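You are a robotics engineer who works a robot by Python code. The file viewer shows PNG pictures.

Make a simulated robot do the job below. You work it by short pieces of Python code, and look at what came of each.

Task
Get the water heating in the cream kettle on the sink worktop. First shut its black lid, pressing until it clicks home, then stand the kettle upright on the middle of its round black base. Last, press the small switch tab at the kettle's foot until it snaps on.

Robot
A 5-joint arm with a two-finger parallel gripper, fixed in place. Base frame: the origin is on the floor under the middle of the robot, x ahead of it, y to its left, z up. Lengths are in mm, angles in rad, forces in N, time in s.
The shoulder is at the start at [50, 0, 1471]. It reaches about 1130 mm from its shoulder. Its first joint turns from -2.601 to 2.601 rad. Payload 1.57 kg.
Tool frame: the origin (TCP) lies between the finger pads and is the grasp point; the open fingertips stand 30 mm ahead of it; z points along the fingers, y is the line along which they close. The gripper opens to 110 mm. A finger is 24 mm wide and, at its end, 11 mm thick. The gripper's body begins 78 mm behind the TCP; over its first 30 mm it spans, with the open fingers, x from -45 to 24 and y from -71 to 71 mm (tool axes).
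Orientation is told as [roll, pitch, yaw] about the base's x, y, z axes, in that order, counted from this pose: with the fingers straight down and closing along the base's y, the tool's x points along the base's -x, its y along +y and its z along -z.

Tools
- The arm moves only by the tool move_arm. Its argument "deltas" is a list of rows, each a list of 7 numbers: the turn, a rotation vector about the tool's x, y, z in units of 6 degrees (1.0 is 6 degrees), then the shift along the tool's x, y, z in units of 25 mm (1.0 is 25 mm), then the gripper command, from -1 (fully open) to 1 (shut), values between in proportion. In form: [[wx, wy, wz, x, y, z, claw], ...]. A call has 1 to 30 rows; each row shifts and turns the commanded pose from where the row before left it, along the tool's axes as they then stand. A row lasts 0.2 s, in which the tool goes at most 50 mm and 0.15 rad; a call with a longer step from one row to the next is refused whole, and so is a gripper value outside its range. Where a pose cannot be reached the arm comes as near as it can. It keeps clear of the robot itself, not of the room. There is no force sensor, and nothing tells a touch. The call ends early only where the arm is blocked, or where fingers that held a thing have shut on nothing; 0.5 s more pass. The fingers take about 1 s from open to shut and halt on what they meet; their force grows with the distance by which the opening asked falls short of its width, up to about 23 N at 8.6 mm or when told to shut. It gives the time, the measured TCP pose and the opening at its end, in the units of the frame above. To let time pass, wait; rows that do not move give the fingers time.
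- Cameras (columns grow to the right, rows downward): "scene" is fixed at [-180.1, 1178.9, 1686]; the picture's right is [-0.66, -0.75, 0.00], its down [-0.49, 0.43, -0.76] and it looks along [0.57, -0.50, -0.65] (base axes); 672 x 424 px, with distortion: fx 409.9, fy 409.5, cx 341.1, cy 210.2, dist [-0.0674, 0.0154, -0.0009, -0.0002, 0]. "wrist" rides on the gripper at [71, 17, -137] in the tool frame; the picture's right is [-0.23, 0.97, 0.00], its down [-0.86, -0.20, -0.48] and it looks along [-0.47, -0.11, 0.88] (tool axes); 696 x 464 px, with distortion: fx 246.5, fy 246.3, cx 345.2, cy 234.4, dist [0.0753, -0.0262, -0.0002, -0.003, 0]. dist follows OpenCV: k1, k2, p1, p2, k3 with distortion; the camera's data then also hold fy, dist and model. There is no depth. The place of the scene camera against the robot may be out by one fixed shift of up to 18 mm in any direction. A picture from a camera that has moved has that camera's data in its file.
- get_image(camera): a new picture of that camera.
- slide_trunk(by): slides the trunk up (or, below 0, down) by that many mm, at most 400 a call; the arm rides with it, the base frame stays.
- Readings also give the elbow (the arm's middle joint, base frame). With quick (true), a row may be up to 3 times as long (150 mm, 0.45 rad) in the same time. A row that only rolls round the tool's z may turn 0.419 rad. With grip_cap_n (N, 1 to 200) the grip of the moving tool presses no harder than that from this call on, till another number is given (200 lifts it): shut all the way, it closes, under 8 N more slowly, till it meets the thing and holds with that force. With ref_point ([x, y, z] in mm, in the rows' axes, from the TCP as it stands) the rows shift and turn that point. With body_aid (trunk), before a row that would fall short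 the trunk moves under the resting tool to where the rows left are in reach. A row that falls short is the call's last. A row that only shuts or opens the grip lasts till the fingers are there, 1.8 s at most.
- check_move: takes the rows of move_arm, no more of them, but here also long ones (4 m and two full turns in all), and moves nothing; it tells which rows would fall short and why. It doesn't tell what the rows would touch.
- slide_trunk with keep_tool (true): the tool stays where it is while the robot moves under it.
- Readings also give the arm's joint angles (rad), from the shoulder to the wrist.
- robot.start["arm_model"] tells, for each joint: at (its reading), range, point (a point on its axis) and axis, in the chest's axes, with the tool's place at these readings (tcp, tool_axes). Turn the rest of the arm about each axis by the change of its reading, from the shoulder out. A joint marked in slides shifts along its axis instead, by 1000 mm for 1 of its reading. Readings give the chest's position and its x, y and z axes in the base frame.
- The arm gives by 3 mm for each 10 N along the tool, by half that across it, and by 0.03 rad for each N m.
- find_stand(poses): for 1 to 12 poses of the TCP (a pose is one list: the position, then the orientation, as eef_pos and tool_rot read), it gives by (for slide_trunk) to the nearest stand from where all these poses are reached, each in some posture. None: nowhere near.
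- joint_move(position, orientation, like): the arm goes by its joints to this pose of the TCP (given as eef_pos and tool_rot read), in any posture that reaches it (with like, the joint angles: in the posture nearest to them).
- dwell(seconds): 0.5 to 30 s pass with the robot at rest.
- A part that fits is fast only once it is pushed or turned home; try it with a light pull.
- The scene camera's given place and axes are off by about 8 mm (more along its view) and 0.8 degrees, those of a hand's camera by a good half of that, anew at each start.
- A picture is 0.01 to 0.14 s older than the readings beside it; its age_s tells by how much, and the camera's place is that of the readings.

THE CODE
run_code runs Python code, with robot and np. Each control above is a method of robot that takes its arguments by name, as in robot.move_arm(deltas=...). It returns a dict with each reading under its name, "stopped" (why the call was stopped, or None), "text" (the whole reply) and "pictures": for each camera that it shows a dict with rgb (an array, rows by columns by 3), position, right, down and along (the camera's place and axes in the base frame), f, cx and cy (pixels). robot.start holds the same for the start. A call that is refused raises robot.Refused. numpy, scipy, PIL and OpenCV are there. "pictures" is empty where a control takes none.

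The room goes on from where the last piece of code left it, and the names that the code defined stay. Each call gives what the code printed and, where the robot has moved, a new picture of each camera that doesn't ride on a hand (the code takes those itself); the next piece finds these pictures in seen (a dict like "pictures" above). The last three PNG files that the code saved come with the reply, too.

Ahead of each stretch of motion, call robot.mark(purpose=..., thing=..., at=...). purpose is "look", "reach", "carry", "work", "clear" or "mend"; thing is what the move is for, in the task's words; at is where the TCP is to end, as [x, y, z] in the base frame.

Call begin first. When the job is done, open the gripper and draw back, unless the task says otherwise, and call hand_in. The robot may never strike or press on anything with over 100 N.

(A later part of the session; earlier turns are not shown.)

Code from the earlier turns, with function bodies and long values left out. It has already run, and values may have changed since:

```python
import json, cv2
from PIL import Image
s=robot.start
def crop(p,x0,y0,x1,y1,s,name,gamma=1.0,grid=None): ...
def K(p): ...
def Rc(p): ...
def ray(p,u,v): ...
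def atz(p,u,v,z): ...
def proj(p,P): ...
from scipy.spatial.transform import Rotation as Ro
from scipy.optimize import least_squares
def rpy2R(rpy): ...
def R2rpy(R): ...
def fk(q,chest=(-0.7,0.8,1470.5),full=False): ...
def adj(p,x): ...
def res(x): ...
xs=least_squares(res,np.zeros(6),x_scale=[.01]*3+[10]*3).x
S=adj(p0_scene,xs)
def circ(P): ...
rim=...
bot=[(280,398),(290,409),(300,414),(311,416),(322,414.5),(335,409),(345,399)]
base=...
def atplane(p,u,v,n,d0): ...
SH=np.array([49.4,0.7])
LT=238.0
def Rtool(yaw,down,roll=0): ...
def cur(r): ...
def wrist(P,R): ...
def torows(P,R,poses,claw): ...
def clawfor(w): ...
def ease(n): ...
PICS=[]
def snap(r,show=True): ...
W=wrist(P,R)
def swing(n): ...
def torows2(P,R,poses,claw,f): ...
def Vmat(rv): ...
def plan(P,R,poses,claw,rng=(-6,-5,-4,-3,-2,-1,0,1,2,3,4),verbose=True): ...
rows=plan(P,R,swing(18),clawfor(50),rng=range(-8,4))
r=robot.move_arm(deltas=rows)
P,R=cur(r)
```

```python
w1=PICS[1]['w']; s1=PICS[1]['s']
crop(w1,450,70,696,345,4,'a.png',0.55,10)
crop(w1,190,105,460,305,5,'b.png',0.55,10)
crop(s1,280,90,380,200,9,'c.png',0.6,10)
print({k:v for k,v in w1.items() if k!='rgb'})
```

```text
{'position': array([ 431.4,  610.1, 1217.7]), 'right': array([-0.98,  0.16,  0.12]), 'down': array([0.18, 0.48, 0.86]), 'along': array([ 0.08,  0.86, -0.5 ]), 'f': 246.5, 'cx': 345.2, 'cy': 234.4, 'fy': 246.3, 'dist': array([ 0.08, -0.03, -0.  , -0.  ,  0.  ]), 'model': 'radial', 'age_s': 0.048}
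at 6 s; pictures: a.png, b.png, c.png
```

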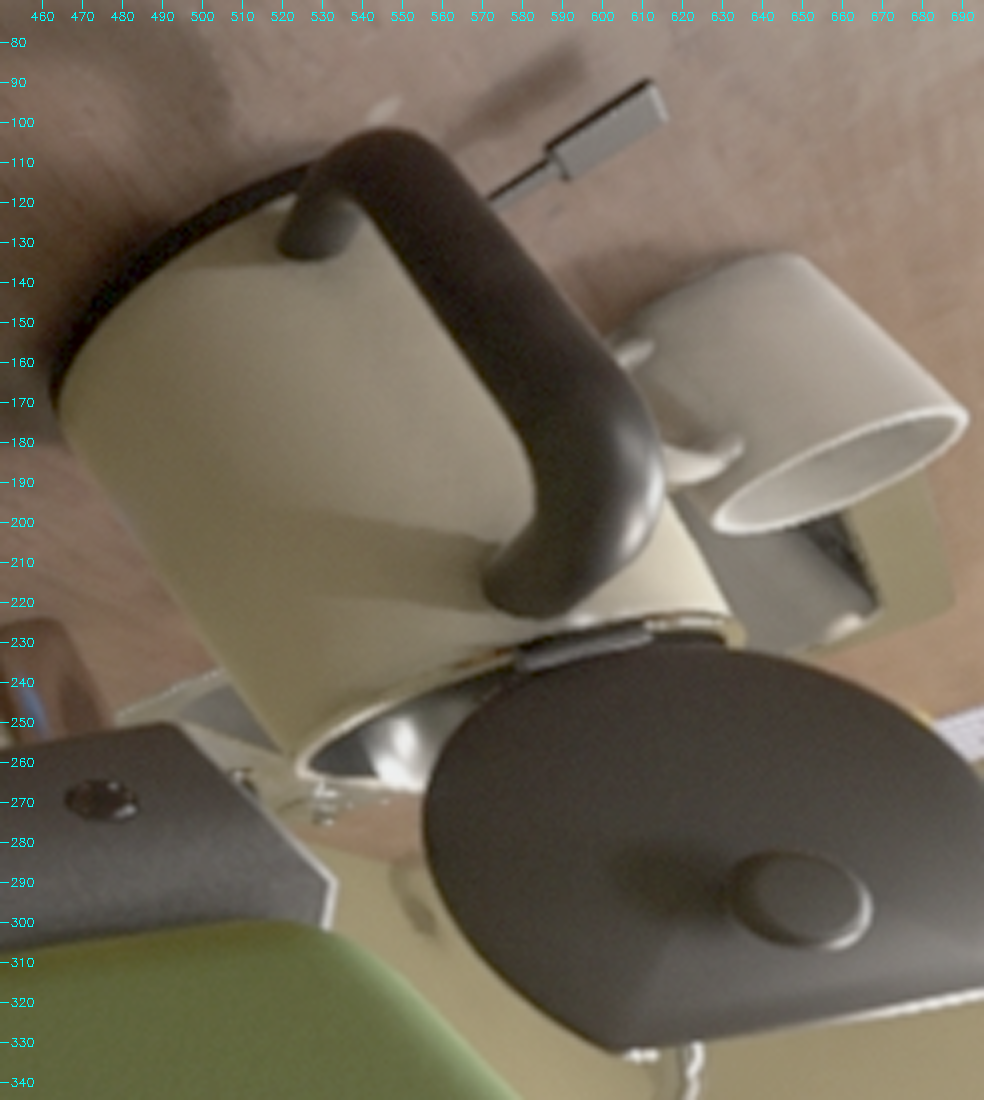

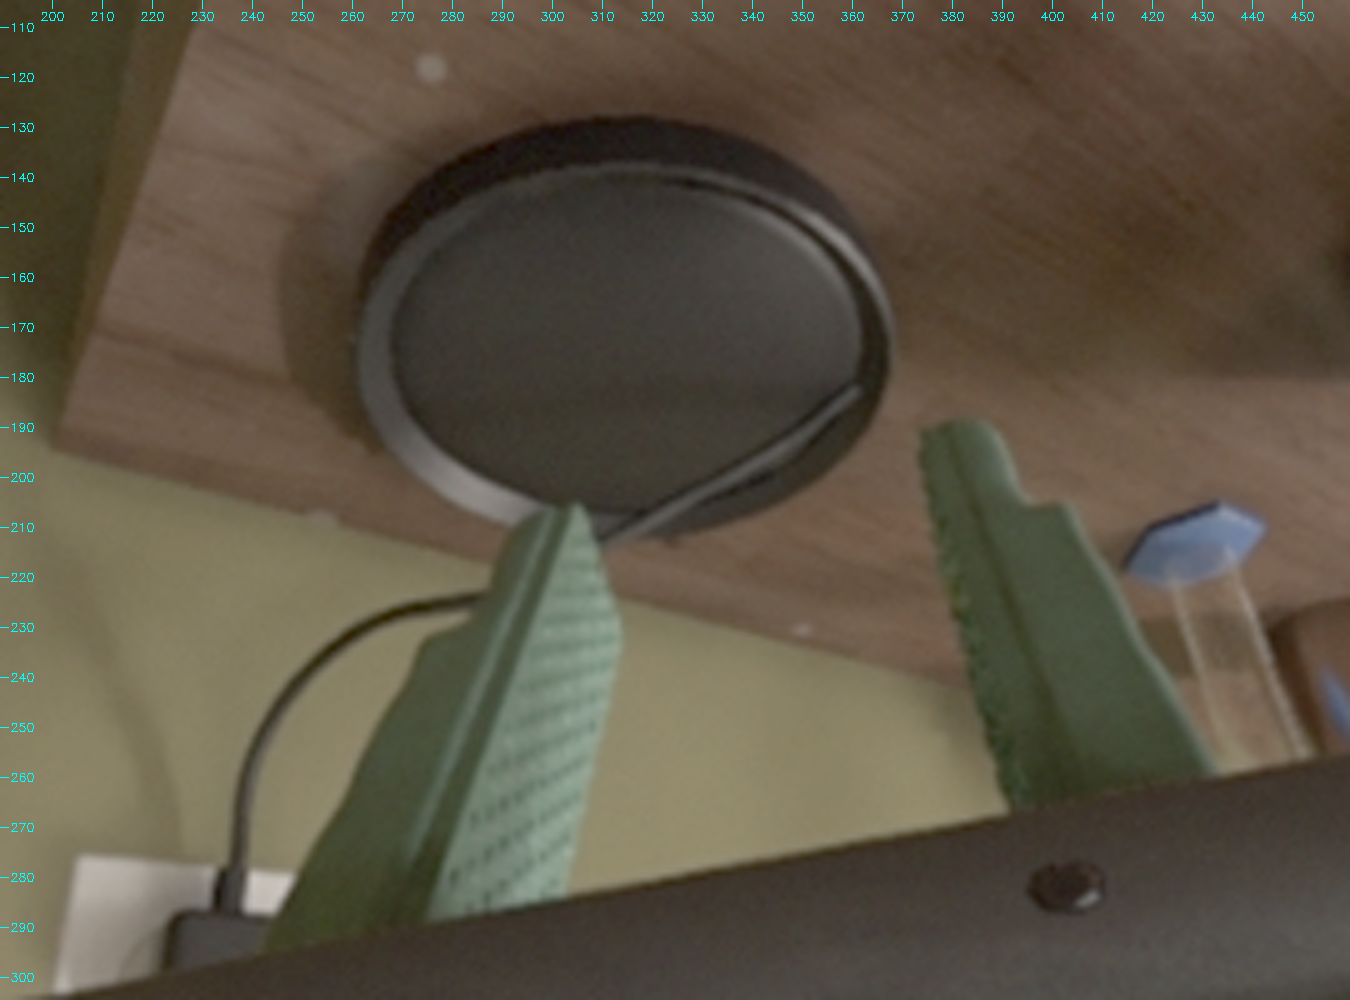

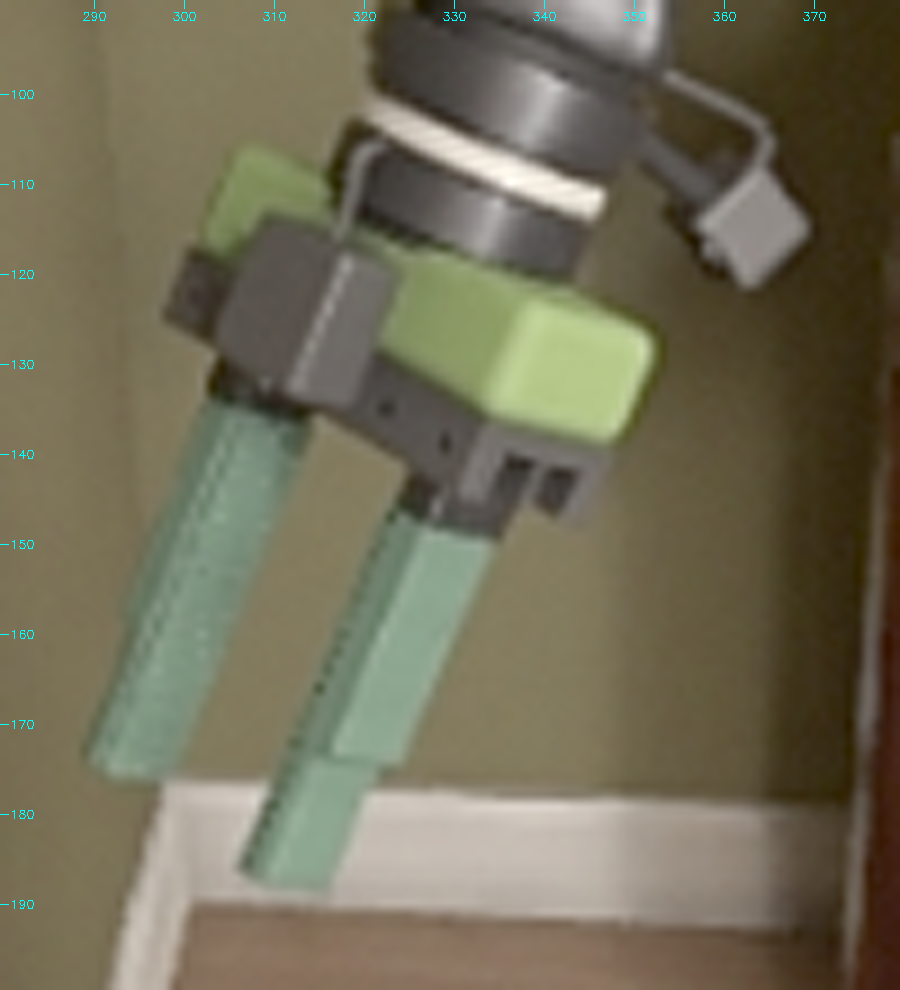

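```python
crop(s1,140,280,260,410,8,'a.png',0.6,10)
crop(PICS[0]['w'],230,160,470,280,5,'b.png',0.6,10)
PICS.append(dict(r=s,w=p0_wrist,s=p0_scene))  # index 2 = start
def wadj(i,x):
    p=PICS[i]['w']; Rt=cur(PICS[i]['r'])[1]
    return adj(p,np.r_[Rt@x[:3],Rt@x[3:6]])
def tri(obs):
    A=np.zeros((3,3)); b=np.zeros(3)
    for p,uv in obs:
        d=ray(p,*uv); M=np.eye(3)-np.outer(d,d); A+=M; b+=M@p['position']
    return np.linalg.solve(A,b)
TOOLOBS=[(2,(0,60.5,30),(347.2,55.7)),(2,(0,-60.5,30),(375.6,47)),(0,(0,60.5,30),(347,95.3)),(0,(0,-60.5,30),(373.7,85.5)),
 (1,(0,30.7,30),(311.2,187.2)),(1,(0,-30.7,30),(293.9,174.8))]
WTOOL=[(1,(12,30.7,30),(381,189.3)),(1,(12,-30.7,30),(299.5,206.5)),(2,(12,60.5,30),(422.5,179.5)),(2,(12,-60.5,30),(263,215))]
PTS=dict(A={'s':(274.7,237.8),1:(275.7,118)},B={'s':(192.5,243.5),1:(253.7,208.3)},corner={'s':(203.3,220.3),1:(200,193.5)},
 knot={'s':(192.2,285.8),1:(323.5,212.7)},C={'s':(162,321),1:(350,230.5)},D={'s':(353.3,352),1:(546,97)},
 t1={'s':(365,367.5),1:(588,108)},t2={'s':(379.5,368),1:(612.5,90)},t3={'s':(379.7,379.3),1:(616.5,98.5)},t4={'s':(365,379),1:(591,115)},
 lidc={'s':(302.8,243),1:(602,333)},knob={'s':(335,253.5),1:(650,294.5)},cord={'s':(245,284),1:(361,182.5)},
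 wall={'s':(301,189.5),2:(331,261)})
TABLE=['A','B','corner','knot','C','D']
def bundle(verbose=True):
    global S,XW,ZT,X3
    names=list(PTS)
    cams=lambda x:{**{'s':adj(p0_scene,x[:6])},**{i:wadj(i,x[6:12]) for i in range(len(PICS))}}
    c0=cams(np.r_[xs,np.zeros(6)])
    x0=np.r_[xs,np.zeros(6),915,np.concatenate([tri([(c0[k],uv) for k,uv in PTS[n].items()]) for n in names])]
    def res(x,pr=False):
        c=cams(x); out=[x[:3]/0.009,x[3:6]/10,x[6:9]/0.005,x[9:12]/3]
        for i,pt,uv in TOOLOBS:
            P,R=cur(PICS[i]['r']); e=proj(c['s'],P+R@np.array(pt))[0]-uv; out.append(e/0.6)
            if pr: print('tool',i,e)
        for i,pt,uv in WTOOL:
            P,R=cur(PICS[i]['r']); e=proj(c[i],P+R@np.array(pt))[0]-uv; out.append(e/1.2)
            if pr: print('wtool',i,e)
        for j,n in enumerate(names):
            X=x[13+3*j:16+3*j]; es=[]
            for k,uv in PTS[n].items():
                e=proj(c[k],X)[0]-uv; out.append(e/0.7); es.append(e)
            if n in TABLE: out.append([(X[2]-x[12])/0.3])
            if pr: print(n,X,np.array(es).ravel())
        return np.concatenate(out)
    sc=np.ones(len(x0))*5; sc[[0,1,2,6,7,8]]=0.005
    x=least_squares(res,x0,x_scale=sc,loss='soft_l1',f_scale=1.5).x
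    if verbose: res(x,True)
    print('scene',np.degrees(x[:3]),x[3:6],'wrist',np.degrees(x[6:9]),x[9:12],'ZT',x[12])
    S=adj(p0_scene,x[:6]); XW=x[6:12]; ZT=x[12]; X3={n:x[13+3*j:16+3*j] for j,n in enumerate(names)}
bundle()
```

```text
tool 2 [0.22 0.26]
tool 2 [0.03 0.08]
tool 0 [-0.27  0.02]
tool 0 [-0.37 -0.32]
tool 1 [-0.01 -0.29]
tool 1 [ 0.16 -0.15]
wtool 1 [0.78 0.36]
wtool 1 [2.05 0.69]
wtool 2 [-0.55 -0.61]
wtool 2 [-1.78 -0.93]
A [522.56 809.72 905.29] [-0.27  0.09  0.02 -0.16]
B [643.48 984.82 905.3 ] [-0.15  0.29 -0.12 -0.27]
corner [708.81 919.86 905.23] [ 0.36 -0.31  0.07  0.4 ]
knot [ 514.53 1046.26  905.26] [ 0.27  0.13 -0.12  0.38]
C [ 468.27 1141.37  905.27] [-0.1  -0.1   0.1  -0.12]
D [144.43 873.57 905.28] [-0.52  0.03  0.15 -0.18]
t1 [ 94.44 887.35 930.09] [ 0.18 -0.   -0.07  0.05]
t2 [ 76.1  866.63 928.64] [ 0.14 -0.01 -0.05  0.04]
t3 [ 59.8  882.57 928.63] [-0.02  0.    0.01 -0.  ]
t4 [ 78.96 903.41 928.21] [-0.47  0.01  0.18 -0.14]
lidc [ 208.75  928.17 1208.4 ] [ 0.01  0.   -0.    0.  ]
knob [ 177.12  889.68 1183.35] [ 0.05  0.01 -0.02  0.02]
cord [423.52 952.82 922.25] [ 0.77  0.46 -0.4   0.5 ]
wall [1597.53   -2.65   10.27] [0.01 0.   0.01 0.01]
scene [0.1  0.17 0.42] [ 12.48  -4.47 -21.83] wrist [ 0.02 -0.09 -0.17] [ 2.47  0.94 -6.23] ZT 905.2733401143026
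at 6 s; pictures: a.png, b.png
```

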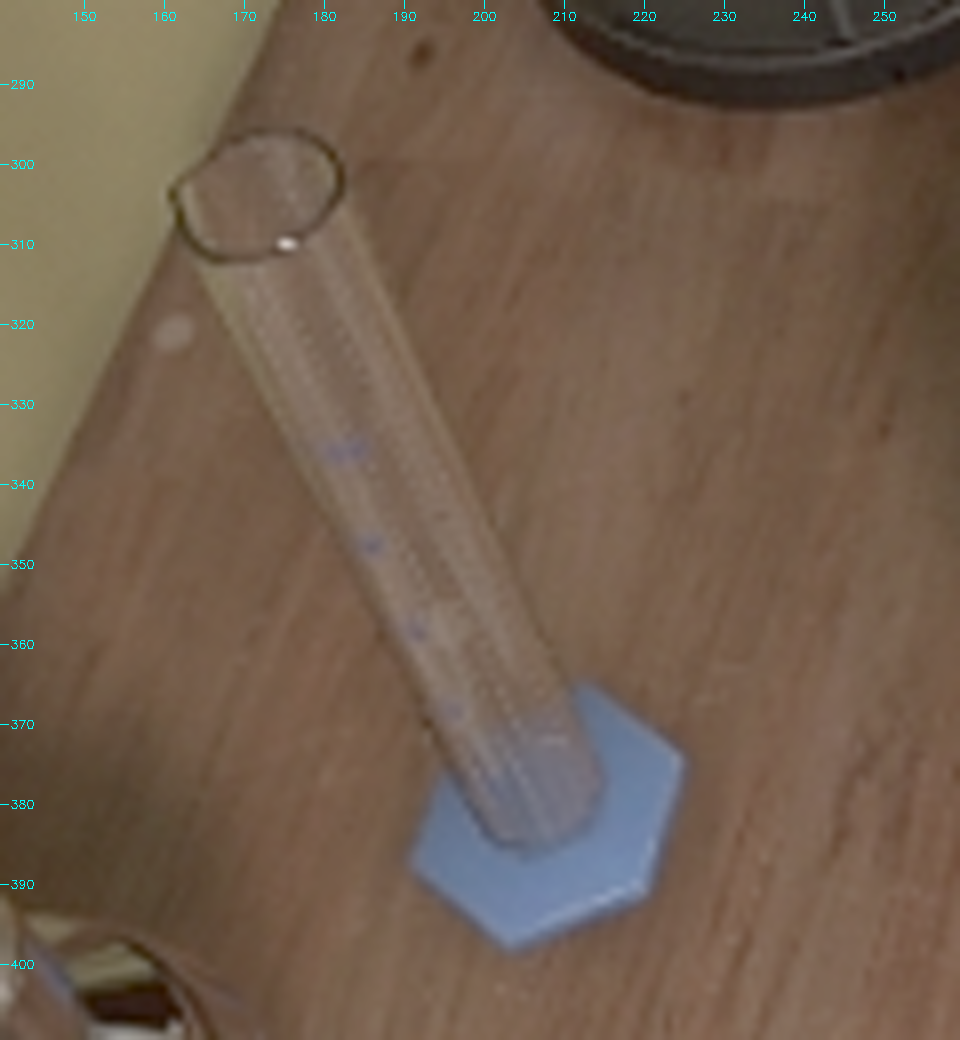

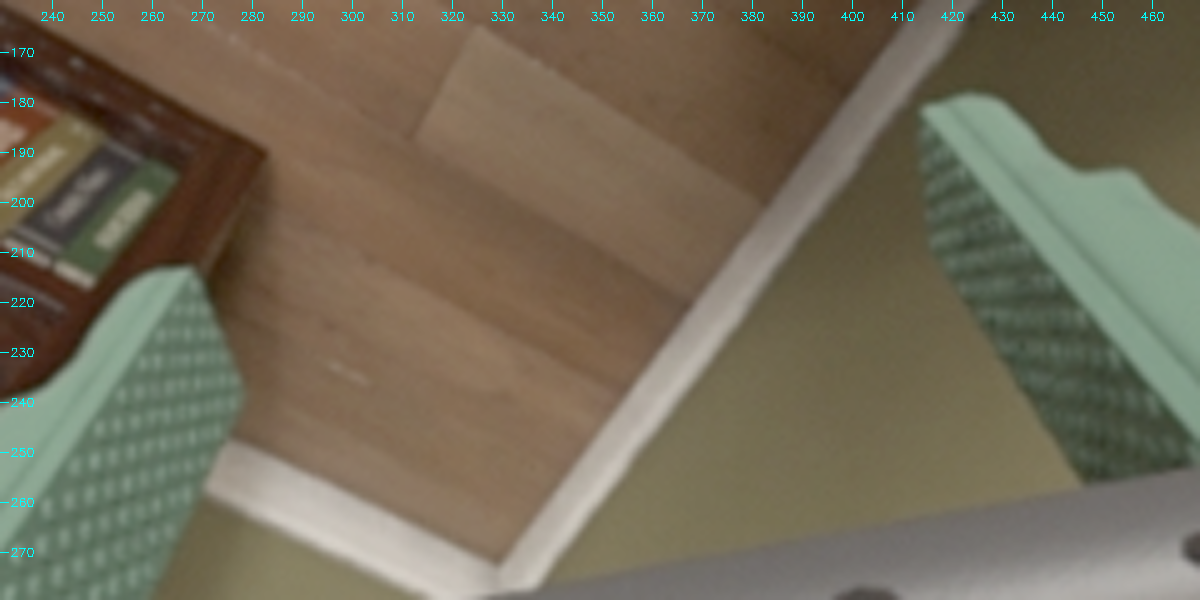

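```python
WTOOL=[(2,(11,55,30),(414,181)),(2,(-11,55,30),(416,210)),(2,(11,-55,30),(268,213)),(2,(-11,-55,30),(278.5,238)),(1,(11,25.2,30),(374,191)),(1,(11,-25.2,30),(305,205.5)),(1,(-11,-25.2,30),(314,231))]
PTS['C']['s']=(161.2,321)
bundle()
W1=wadj(1,XW)
def fitcirc(obs,x0,z=None):
    def res(x):
        zz=x[3] if z is None else z
        return np.array([np.linalg.norm(atz(p,*q,zz)[:2]-x[:2])-x[2] for p,qs in obs for q in qs]+[(x[3]-x0[3])*1e-4])
    o=least_squares(res,x0); return o.x,np.abs(o.fun).max()
print('base rim',fitcirc([(S,base),(W1,[(261,173),(266,158),(280,145.5),(300,138),(318,137),(340,141),(358,153),(368,170),(364,189),(350,203),(330,211),(290,209),(272,198)])],[490,930,92,930]))
print('kettle rim',fitcirc([(S,rim),(W1,[(524.5,262),(532,253),(550,242.5),(570,234.5),(615,224.5),(630,225)])],[145,977,60,1100]))
print('kettle bot',fitcirc([(S,bot),(W1,[(463,158),(470,146),(482,134),(500,122),(520,112)])],[145,977,75,905],ZT))
print('base bot',fitcirc([(S,[(210,283),(220,290),(235,293),(250,291),(265,283.5),(275,272)]),(W1,[(270,146),(285,133),(300,128.5),(315,127.5),(332,130),(350,139)])],[490,930,92,930],ZT))
```

```text
tool 2 [0.25 0.2 ]
tool 2 [0.09 0.05]
tool 0 [-0.26  0.05]
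tool 0 [-0.33 -0.27]
tool 1 [ 0.05 -0.32]
tool 1 [ 0.15 -0.19]
wtool 2 [-0.52 -0.11]
wtool 2 [ 0.14 -1.02]
wtool 2 [-0.92 -0.11]
wtool 2 [-0.97 -0.35]
wtool 1 [-0.37  0.56]
wtool 1 [2.6  0.46]
wtool 1 [1.88 0.08]
A [521.49 810.07 906.92] [-0.33  0.14  0.01 -0.2 ]
B [641.81 984.27 906.93] [-0.17  0.34 -0.14 -0.31]
corner [706.81 919.64 906.86] [ 0.32 -0.23  0.05  0.36]
knot [ 513.47 1045.44  906.88] [ 0.25  0.12 -0.11  0.34]
C [ 467.94 1141.31  906.89] [ 0.06  0.01 -0.01  0.12]
D [145.14 873.74 906.89] [-0.57 -0.05  0.22 -0.13]
t1 [ 95.29 887.53 931.34] [ 0.15 -0.   -0.06  0.05]
t2 [ 77.02 866.9  929.9 ] [ 0.12 -0.01 -0.04  0.03]
t3 [ 60.8  882.77 929.89] [-0.03  0.    0.01 -0.01]
t4 [ 79.87 903.52 929.47] [-0.49  0.01  0.19 -0.15]
lidc [ 208.83  928.45 1208.45] [-0.03 -0.01  0.01 -0.02]
knob [ 177.34  890.08 1183.48] [ 0.04  0.01 -0.01  0.01]
cord [422.93 952.51 923.76] [ 0.74  0.44 -0.38  0.48]
wall [1593.4    -0.76   17.27] [-0.08 -0.03 -0.06 -0.06]
scene [0.03 0.12 0.39] [ 14.03  -4.64 -24.61] wrist [ 0.03 -0.1  -0.18] [ 1.3   1.52 -5.49] ZT 906.8948415882647
base rim (array([496.23, 921.41,  89.81, 928.85]), np.float64(2.634671595221988))
kettle rim (array([ 156.07,  964.54,   58.24, 1101.14]), np.float64(2.5334347334108145))
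kettle bot (array([157.78, 964.7 ,  77.31, 905.  ]), np.float64(2.162761644356465))
base bot (array([497.19, 921.53,  88.04, 930.  ]), np.float64(1.0854433281935485))
at 6 s; pictures: none, as the robot has not moved
```

```python
KC=np.array([156.8,964.6,0]); KY=105.4
def axes(yaw):
    a=np.radians(yaw); e=np.array([np.cos(a),np.sin(a),0]); return e,np.array([-e[1],e[0],0])
e,n=axes(KY); Z=np.array([0,0,1.])
def rect(p,O,ax,ay,xr,yr,s=4,name='a.png',gamma=0.55,g=20):
    xs_=np.arange(xr[0],xr[1],1/s); ys_=np.arange(yr[1],yr[0],-1/s)
    X,Y=np.meshgrid(xs_,ys_); Pn=O+X[...,None]*ax+Y[...,None]*ay
    Q=(Pn-p['position'])@Rc(p).T; x=Q[...,0]/Q[...,2]; y=Q[...,1]/Q[...,2]; r2=x*x+y*y; k1,k2,p1,p2,k3=p['dist']
    f=1+k1*r2+k2*r2*r2; u=(x*f+2*p1*x*y+p2*(r2+2*x*x))*p['f']+p['cx']; v=(y*f+p1*(r2+2*y*y)+2*p2*x*y)*p['fy']+p['cy']
    bad=(Q[...,2]<=0)|(r2>3.2); u[bad]=-10
    a=cv2.remap(((p['rgb']/255.)**gamma*255).astype(np.uint8),u.astype(np.float32),v.astype(np.float32),cv2.INTER_CUBIC)
    for x in range(int(np.ceil(xr[0]/g))*g,int(xr[1]),g):
        X_=int((x-xr[0])*s); cv2.putText(a,str(x),(X_-12,12),0,0.4,(0,255,255),1)
        for y in range(int(np.ceil(yr[0]/g))*g,int(yr[1]),g):
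            Y_=int((yr[1]-y)*s); cv2.drawMarker(a,(X_,Y_),(0,255,255),0,5,1); cv2.putText(a,str(y),(0,Y_+4),0,0.4,(0,255,255),1)
    if name: Image.fromarray(a).save(name)
    return a
a=rect(W1,KC,e,Z,(-190,20),(890,1240),3,None); b=rect(S,KC,e,Z,(-190,100),(890,1240),3,None)
Image.fromarray(np.hstack([a,b])).save('a.png')
print('spout',atz(S,276,353,1101), 'hinge',atz(W1,579,235,1104),atz(W1,612,227,1104))
cs=[(245,284),(241,268),(238,258),(233,250),(230,240),(228.5,230),(226,223),(218,217),(200,208),(190,200),(185,192)]
cw=np.array([(361,182.5),(348,191),(335,199),(322,205),(310,213),(298,220),(285,224.5),(270,226.5),(258,232),(247,245),(239,262),(237,278)])
cwi=np.concatenate([np.linspace(cw[i],cw[i+1],20) for i in range(len(cw)-1)])
for q in cs:
    best=min(((np.linalg.norm(proj(S,X)[0]-q),X) for X in (tri([(S,q),(W1,u)]) for u in cwi)),key=lambda t:t[0]); print(q,best)
```

```text
spout [ 138.54 1039.56 1101.  ] hinge [ 182.49  914.06 1104.  ] [ 152.62  906.05 1104.  ]
(245, 284) (np.float64(0.061141178284646554), array([424.9 , 953.12, 923.85]))
(241, 268) (np.float64(0.12414338694187932), array([453.45, 942.88, 946.98]))
(238, 258) (np.float64(0.021510263698414456), array([472.08, 936.98, 960.91]))
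(233, 250) (np.float64(0.10288853009400753), array([494.75, 935.86, 969.01]))
(230, 240) (np.float64(0.1254702986728395), array([513.49, 930.25, 984.08]))
(228.5, 230) (np.float64(0.09122151772628179), array([530.26, 921.78, 998.91]))
(226, 223) (np.float64(0.0257481664305056), array([ 547.59,  917.17, 1006.08]))
(218, 217) (np.float64(0.03973057370156524), array([ 581.63,  920.73, 1004.22]))
(200, 208) (np.float64(0.08265163870587955), array([ 625.72,  943.38, 1016.52]))
(190, 200) (np.float64(0.04258516034837185), array([ 643.3 ,  956.07, 1037.95]))
(185, 192) (np.float64(0.16292447570501137), array([ 646.74,  960.76, 1062.37]))
at 6 s; pictures: a.png
```

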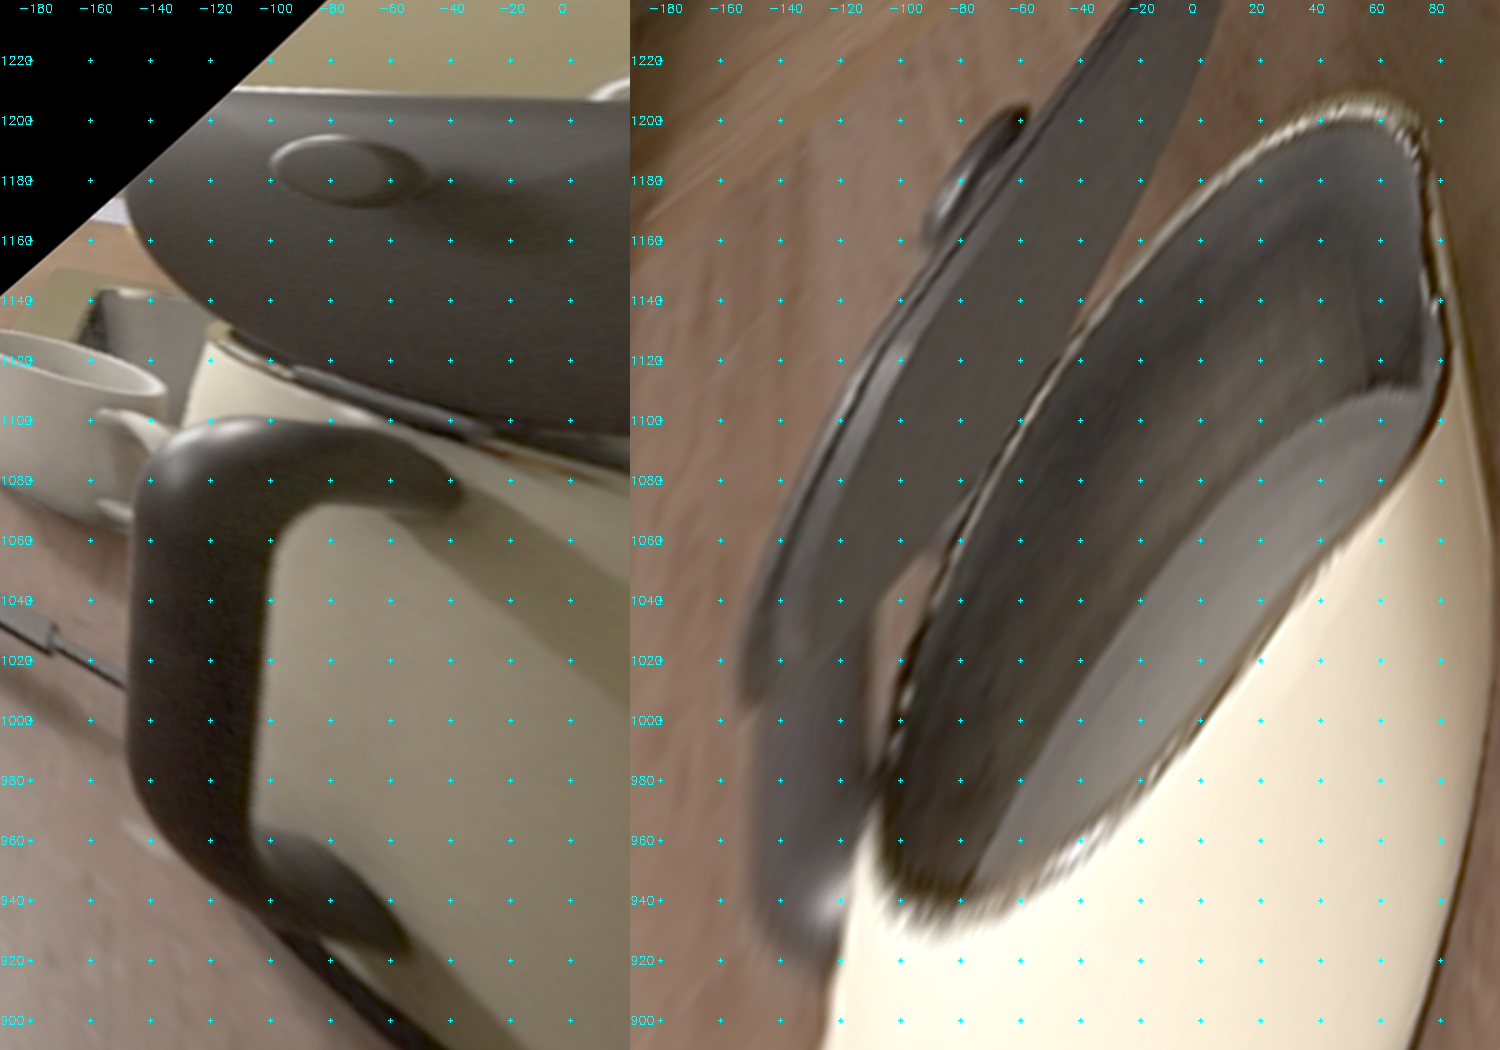

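```python
def tippose(T,yaw,Wz,off=(0,0,30),roll=0):
    # pose whose tool point 'off' lies at T, wrist at height Wz
    off=np.array(off,float); L=np.hypot(LT+off[2],off[0]); 
    down=np.degrees(np.arcsin(np.clip((Wz-T[2])/L,-1,1))-np.arctan2(off[0],LT+off[2]))
    Rt=Rtool(yaw,down,roll); return T-Rt@off,Rt
P,R=cur(r); W=wrist(P,R); T0=P+R[:,2]*30
T3=KC+e*(-120)+Z*1188; T1=T0+np.array([-90,30,25]); T2=T3-e*70-n*25
poses=[]
for t in ease(13):
    T=(1-t)**3*T0+3*t*(1-t)**2*T1+3*t*t*(1-t)*T2+t**3*T3
    poses.append(tippose(T,91.9+(KY-91.9)*t,W[2]))
print(np.array([np.r_[p,np.linalg.norm(wrist(p,Rr)[:2]-SH)] for p,Rr in poses]))
robot.mark(purpose='reach',thing='black lid of the kettle',at=[float(v) for v in poses[-1][0]])
rows=plan(P,R,poses,clawfor(42))
if rows:
    r=robot.move_arm(deltas=rows); print(r['text']); snap(r)
    P,R=cur(r); print(P-poses[-1][0],wrist(P,R),np.degrees(r['tool_rot']),np.degrees(R2rpy(poses[-1][1])))
```

```text
[[ 431.66  748.48 1142.16  728.88]
 [ 414.43  752.37 1146.84  718.62]
 [ 393.22  756.38 1152.87  705.94]
 [ 368.85  760.36 1160.07  691.79]
 [ 342.43  764.44 1168.05  677.5 ]
 [ 315.25  768.94 1176.3   664.55]
 [ 288.72  774.26 1184.22  654.3 ]
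 [ 264.13  780.76 1191.26  647.79]
 [ 242.6   788.6  1196.97  645.49]
 [ 224.86  797.66 1201.1   647.26]
 [ 211.19  807.4  1203.64  652.26]
 [ 201.46  816.96 1204.83  659.12]
 [ 195.21  825.16 1205.12  666.04]]
ok dz [-2, -1, 0, 1, 2, 3, 4]
t: 9.3
eef_pos: [193.1, 820.1, 1205.6]
tool_rot: [0.001, -0.964, 1.844]
width: 41.7
joint angles: [-1.267, 0.0, 0.0, 0.141, 0.665, -0.813, -0.85]
elbow: [220.3, 536.1, 1341.3]
joints allow a turn about the tool's z of: [3.84, -2.094]
trunk travel left (down, up): [-836.0, 134.0]
chest position: [-0.1, 0.1, 1341.5]
chest axes: [[1.0, 0.0, 0.0002], [0.0, 1.0, 0.0], [-0.0002, 0.0, 1.0]]
pic 3
[-2.11 -5.06  0.48] [ 246.08  631.9  1341.32] [  0.06 -55.23 105.65] [ -0.   -55.21 105.4 ]
at 9 s; pictures: scene, w.png
```

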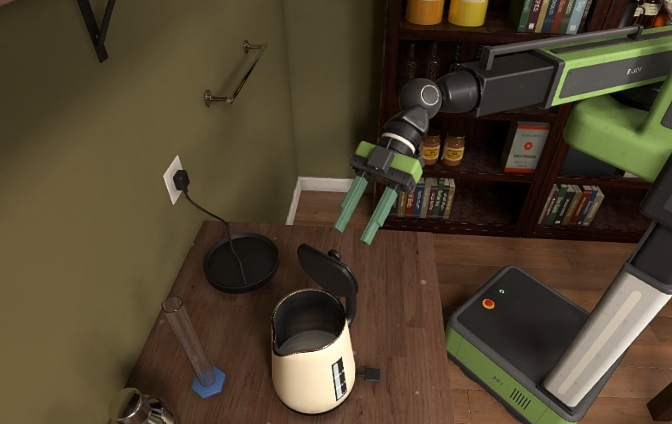

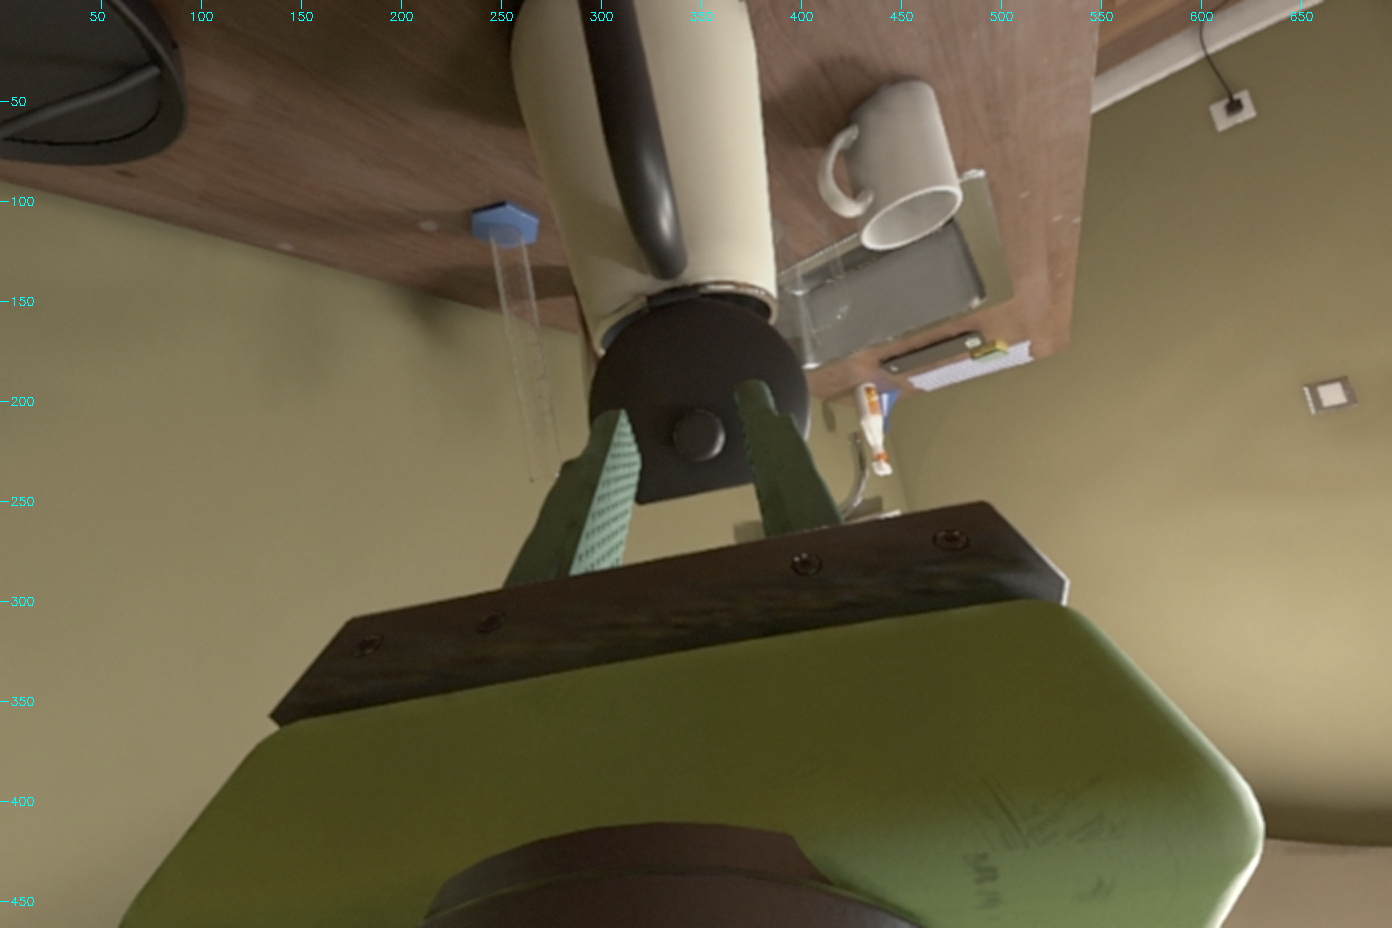

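```python
w3=PICS[3]['w']; s3=PICS[3]['s']
crop(w3,230,0,430,270,4,'a.png',0.5,10)
crop(w3,0,0,280,170,5,'b.png',0.55,10)
crop(s3,290,160,410,310,7,'c.png',0.6,10)
```

```text
at 9 s; pictures: a.png, b.png, c.png
```

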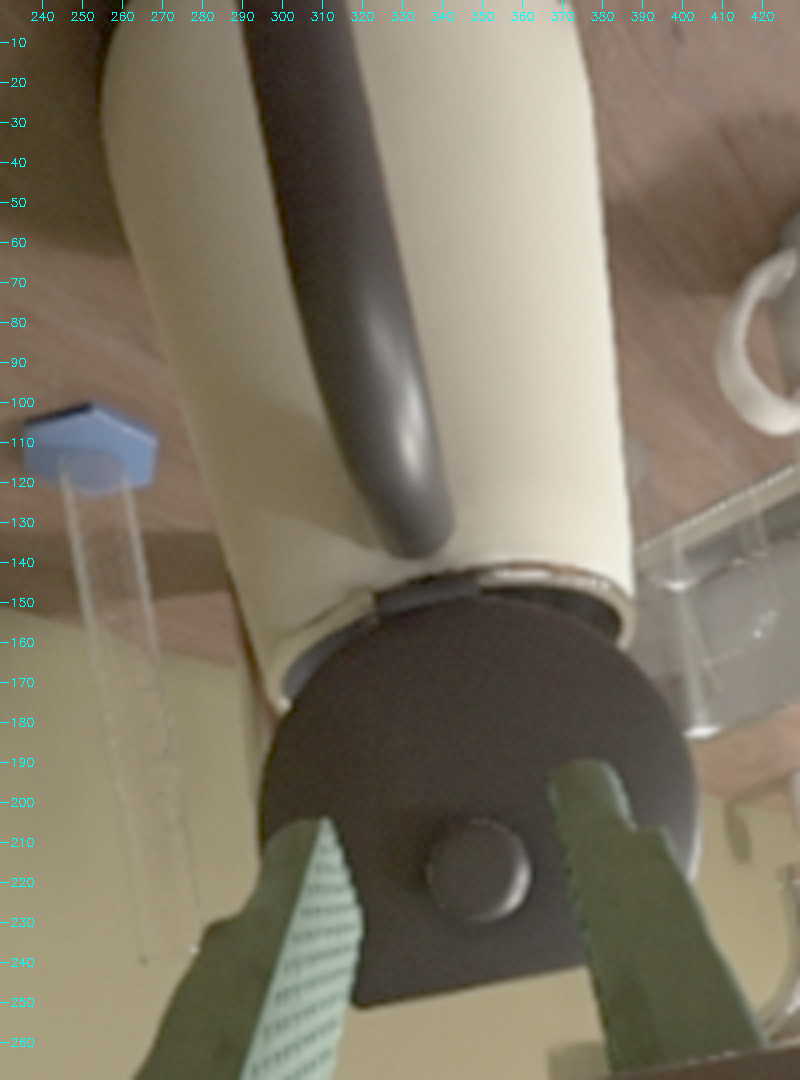

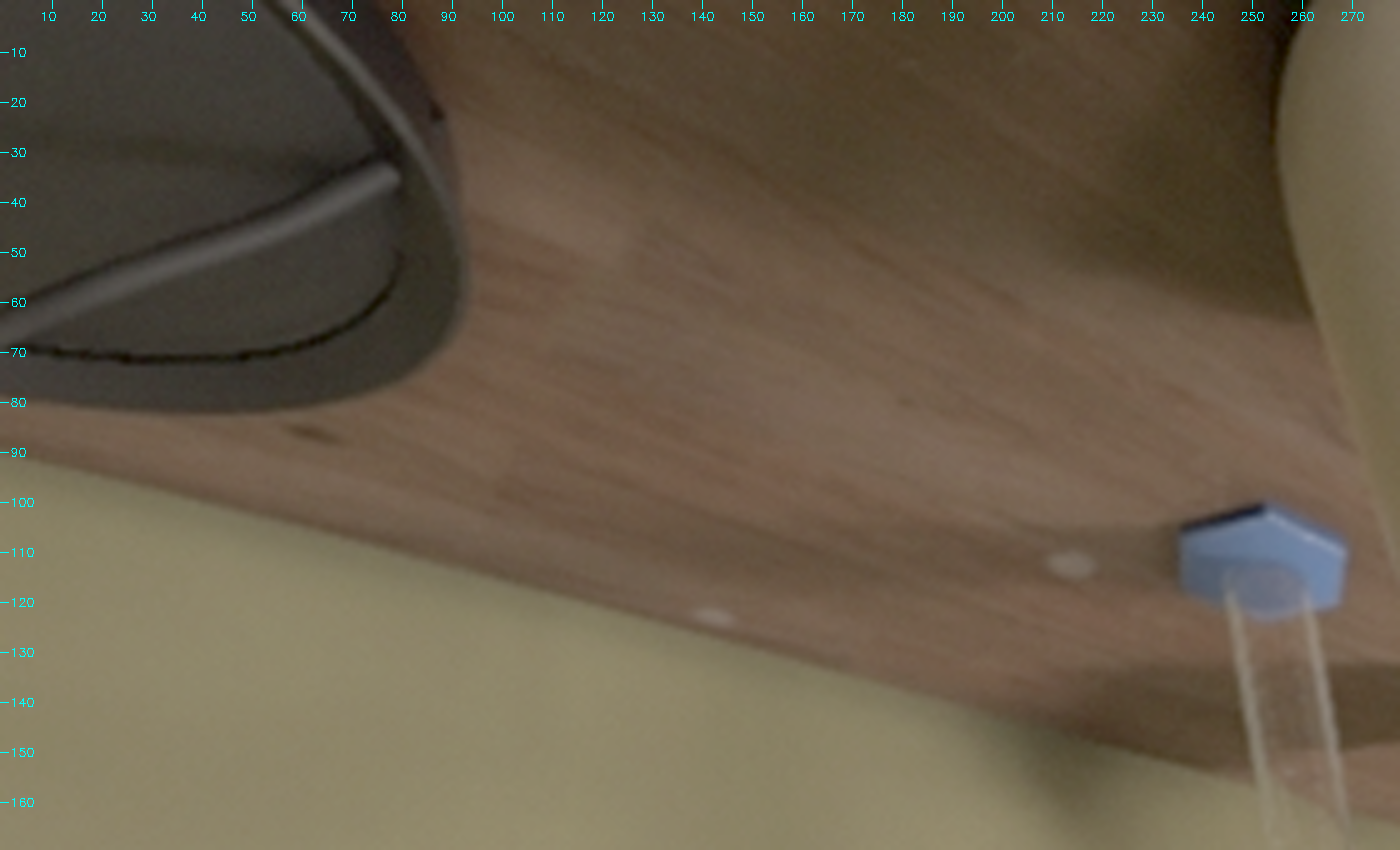

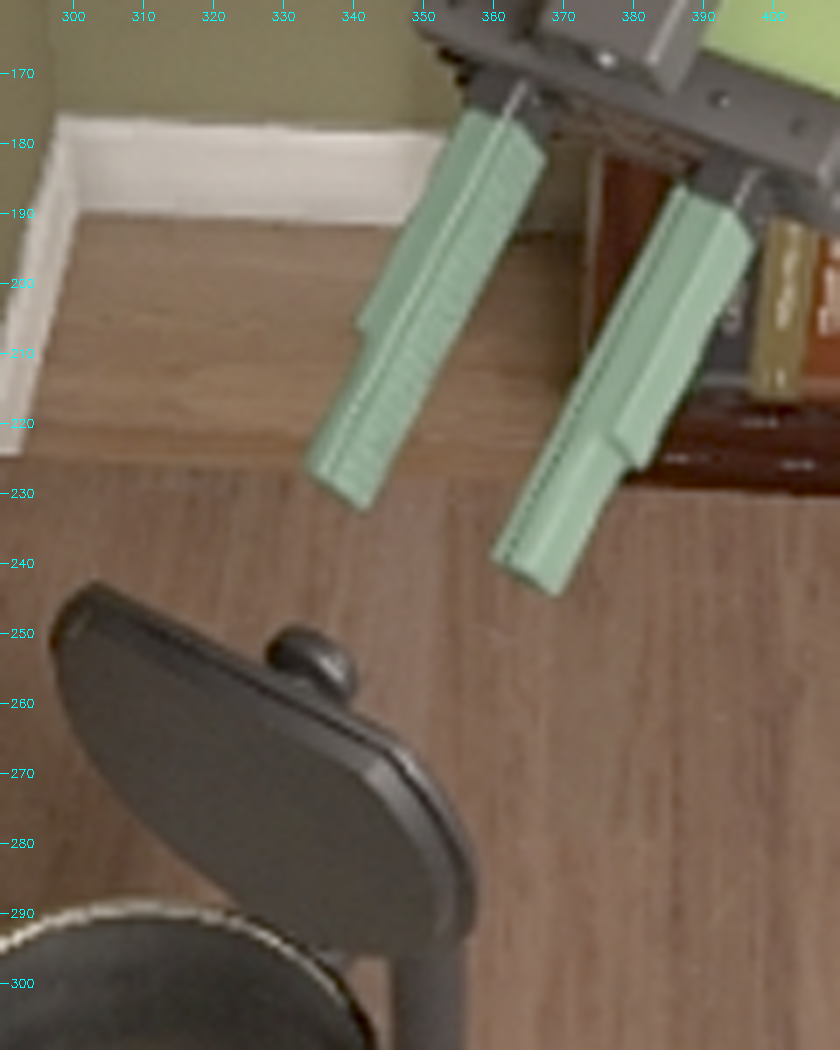

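```python
TOOLOBS+=[(3,(0,26.3,30),(364.3,241.7)),(3,(0,-26.3,30),(337.3,229.3))]
PTS['knot'][3]=(62,86.3); PTS['C'][3]=(142,122.7); PTS['lidc'][3]=(318.5,251.5); PTS['knob'][3]=(348.8,217.3); PTS['cord'][3]=(79,33)
PTS['hex1']={'s':(225,375),1:(421.5,210.3),3:(235.7,106.5)}; PTS['hex2']={'s':(220.5,390),1:(433.7,206.5),3:(253,102)}; PTS['hex3']={'s':(203.3,397),1:(442.3,210),3:(268.5,110.5)}
PTS['h1']={1:(578.5,235),3:(323,151)}; PTS['h2']={1:(611.5,227),3:(349.5,145.5)}
bundle()
W1=wadj(1,XW); W3=wadj(3,XW)
print('base rim',fitcirc([(S,base),(W1,[(261,173),(266,158),(280,145.5),(300,138),(318,137),(340,141),(358,153),(368,170),(364,189),(350,203),(330,211),(290,209),(272,198)]),(W3,[(60,2),(78,21),(90,41),(93,57),(85,72),(65,80.5),(40,82.3),(10,80)])],[490,930,92,930]))
print('kettle rim',fitcirc([(S,rim),(W1,[(524.5,262),(532,253),(550,242.5),(570,234.5),(615,224.5),(630,225)]),(W3,[(297.5,171),(304,160),(316,151.5),(360,142.5),(375,144.5),(386,152)])],[145,977,60,1100]))
print('kettle bot',fitcirc([(S,bot),(W1,[(463,158),(470,146),(482,134),(500,122),(520,112)])],[145,977,75,905],ZT))
def kc(X): return np.array([(X-KC)@e,(X-KC)@n,X[2]])
for k in ['knob','lidc','h1','h2','t1','t2','t3','t4']: print(k,kc(X3[k]))
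for q in [(290.5,10),(318.5,10),(297,45),(326,45),(302,68),(331,68)]: print(q,kc(atplane(W3,*q,e,KC@e-124)))
for q in [(326,136),(342,132)]: print(q,kc(atplane(W3,*q,e,KC@e-60)))
for q in [(336,218),(362,217)]: print(q,kc(atplane(W3,*q,e,KC@e-75)))
print('lid under',kc(atplane(S,342,269.5,n,KC@n+36)),kc(atplane(S,345,265.5,n,KC@n+40)))
print('tips',kc(P+R[:,2]*30))
```

```text
tool 2 [0.1  0.24]
tool 2 [-0.06 -0.03]
tool 0 [-0.3  -0.07]
tool 0 [-0.38 -0.48]
tool 1 [-0.36 -0.01]
tool 1 [-0.11  0.13]
tool 3 [1.01 0.02]
tool 3 [1.26 0.11]
wtool 2 [-1.72  0.  ]
wtool 2 [-0.94 -1.25]
wtool 2 [-0.44  0.18]
wtool 2 [-0.54 -0.32]
wtool 1 [-1.04  0.67]
wtool 1 [2.68 0.67]
wtool 1 [1.94 0.01]
A [520.78 809.62 906.71] [ 0.07  0.04 -0.03  0.04]
B [641.92 985.03 906.72] [ 0.17  0.3  -0.15  0.16]
corner [706.94 919.81 906.65] [ 0.81 -0.33  0.05  0.93]
knot [ 511.98 1048.21  906.72] [ 0.06  0.79  0.48  0.89 -0.41 -0.16]
C [ 467.17 1143.44  906.71] [ 0.16  0.26  0.01  0.31 -0.14 -0.  ]
D [142.28 874.08 906.77] [-0.47  0.37 -0.07 -0.46]
t1 [ 92.55 887.7  932.65] [ 0.15 -0.   -0.06  0.05]
t2 [ 74.19 866.98 931.26] [ 0.13 -0.01 -0.05  0.04]
t3 [ 57.89 882.93 931.34] [-0.04  0.    0.02 -0.01]
t4 [ 77.07 903.77 930.85] [-0.51  0.01  0.19 -0.15]
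lidc [ 208.32  927.57 1210.47] [-0.43 -0.36  0.09 -0.29  0.16  0.04]
knob [ 176.11  889.83 1185.74] [-0.52 -0.1   0.18  0.01 -0.   -0.18]
cord [421.25 953.79 922.3 ] [ 0.91  1.24 -0.13  0.18 -0.27  0.28]
wall [1604.49   -2.29    1.98] [-0.05 -0.02 -0.04 -0.04]
hex1 [ 291.   1110.4   906.99] [-11.96  -4.56  -0.    -0.11   4.44  -1.3 ]
hex2 [ 258.39 1119.8   895.29] [-2.46 -1.67 -0.11 -0.75  5.68 -0.4 ]
hex3 [ 244.38 1136.99  902.94] [ 9.4   0.6  -2.96  1.21  0.03  0.21]
h1 [ 185.7   908.95 1107.82] [ 0.    0.11  0.   -0.09]
h2 [ 158.85  898.63 1109.65] [ 0.02  0.77  0.03 -0.61]
scene [0.28 0.2  0.5 ] [ 10.63  -6.9  -18.51] wrist [-0.16 -0.15 -0.02] [ 2.14  1.53 -7.27] ZT 906.7119470272945
base rim (array([495.97, 922.06,  90.31, 928.78]), np.float64(2.4881179809573126))
kettle rim (array([ 154.76,  964.85,   58.32, 1103.  ]), np.float64(2.5129788641992477))
kettle bot (array([155.26, 965.59,  77.03, 905.  ]), np.float64(1.9957099633368784))
knob [ -77.21    1.24 1185.74]
lidc [ -49.38  -39.84 1210.47]
h1 [ -61.33  -13.08 1107.82]
h2 [ -64.14   15.55 1109.65]
t1 [-57.07  82.36 932.65]
t2 [-72.17 105.57 931.26]
t3 [-52.47 117.05 931.34]
t4 [-37.47  93.02 930.85]
(290.5, 10) [-124.     -9.02 1016.68]
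(318.5, 10) [-124.     13.39 1023.76]
(297, 45) [-124.     -9.32 1047.36]
(326, 45) [-124.     13.69 1054.19]
(302, 68) [-124.     -8.93 1067.34]
(331, 68) [-124.     13.96 1073.87]
(326, 136) [ -60.     -7.05 1092.05]
(342, 132) [ -60.     10.43 1092.05]
(336, 218) [ -75.    -11.34 1183.55]
(362, 217) [ -75.     13.59 1187.91]
lid under [ -46.88   36.   1198.57] [ -48.86   40.   1208.27]
tips [-124.31    3.52 1188.49]
at 9 s; pictures: none, as the robot has not moved
```

```python
PTS['hex1']['s']=(212.5,365); PTS['hex2']['s']=(224.8,374.5); PTS['hex3']['s']=(220.3,389.5)
bundle(False); W1=wadj(1,XW); W3=wadj(3,XW)
for k in ['knob','lidc','h1','h2','hex1','hex2','hex3']: print(k,kc(X3[k]))
KC=np.array([155.2,965.0,0])
P,R=cur(r); W=wrist(P,R); T0=P+R[:,2]*30; k0=kc(T0); print(k0)
path=[(-110,1190),(-92,1193),(-74,1195)]+[(-60+87*np.cos(a),1108+87*np.sin(a)) for a in np.radians([88,77,66,55,44,34,25,17.5,12,8.5,7])]
poses=[tippose(KC+e*s_+n*k0[1]*max(0,1-(i+1)/3)+Z*z_,KY,W[2]) for i,(s_,z_) in enumerate(path)]
print(kc(poses[-1][0]+poses[-1][1]@[12,0,30]))
robot.mark(purpose='work',thing='black lid of the kettle',at=[float(v) for v in poses[-1][0]])
rows=torows(P,R,poses,clawfor(42)); t=robot.check_move(deltas=rows)['text']; print(t)
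if 'every' in t:
    r=robot.move_arm(deltas=rows); print(r['text']); w,sc=snap(r)
    P,R=cur(r); print(P-poses[-1][0],wrist(P,R),np.degrees(r['tool_rot']),np.degrees(R2rpy(poses[-1][1])),kc(P+R@[12,0,30]))
    crop(sc,250,230,400,424,6,'a.png',0.6,10)
else: plan(P,R,poses,clawfor(42))
```

```text
scene [0.27 0.25 0.53] [ 10.06  -6.54 -17.44] wrist [-0.15 -0.15 -0.03] [ 2.28  1.57 -7.6 ] ZT 906.3051338532756
knob [ -77.41    1.37 1185.83]
lidc [ -49.52  -39.72 1210.59]
h1 [ -61.86  -13.08 1108.01]
h2 [ -64.67   15.53 1109.83]
hex1 [  98.61 -172.9   911.95]
hex2 [  99.17 -140.66  911.21]
hex3 [ 126.24 -124.48  913.32]
[-125.12    2.08 1188.49]
[  16.38   -0.   1111.93]
every row is in reach
t: 12.6
eef_pos: [155.1, 976.1, 1146.5]
tool_rot: [0.008, -0.604, 1.835]
width: 41.5
joint angles: [-1.403, 0.0, 0.0, 0.339, 0.288, -1.033, -0.513]
elbow: [177.4, 750.0, 1341.8]
joints allow a turn about the tool's z of: [3.491, -2.443]
trunk travel left (down, up): [-836.0, 134.0]
chest position: [-1.4, -1.6, 1341.5]
chest axes: [[1.0, 0.0, 0.0004], [0.0, 1.0, 0.0005], [-0.0004, -0.0005, 1.0]]
pic 4
[2.47 1.78 2.97] [ 192.24  846.12 1342.38] [  0.46 -34.61 105.14] [  0.  -33.8 105.4] [  17.89   -2.64 1114.99]
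at 13 s; pictures: scene, w.png, a.png
```

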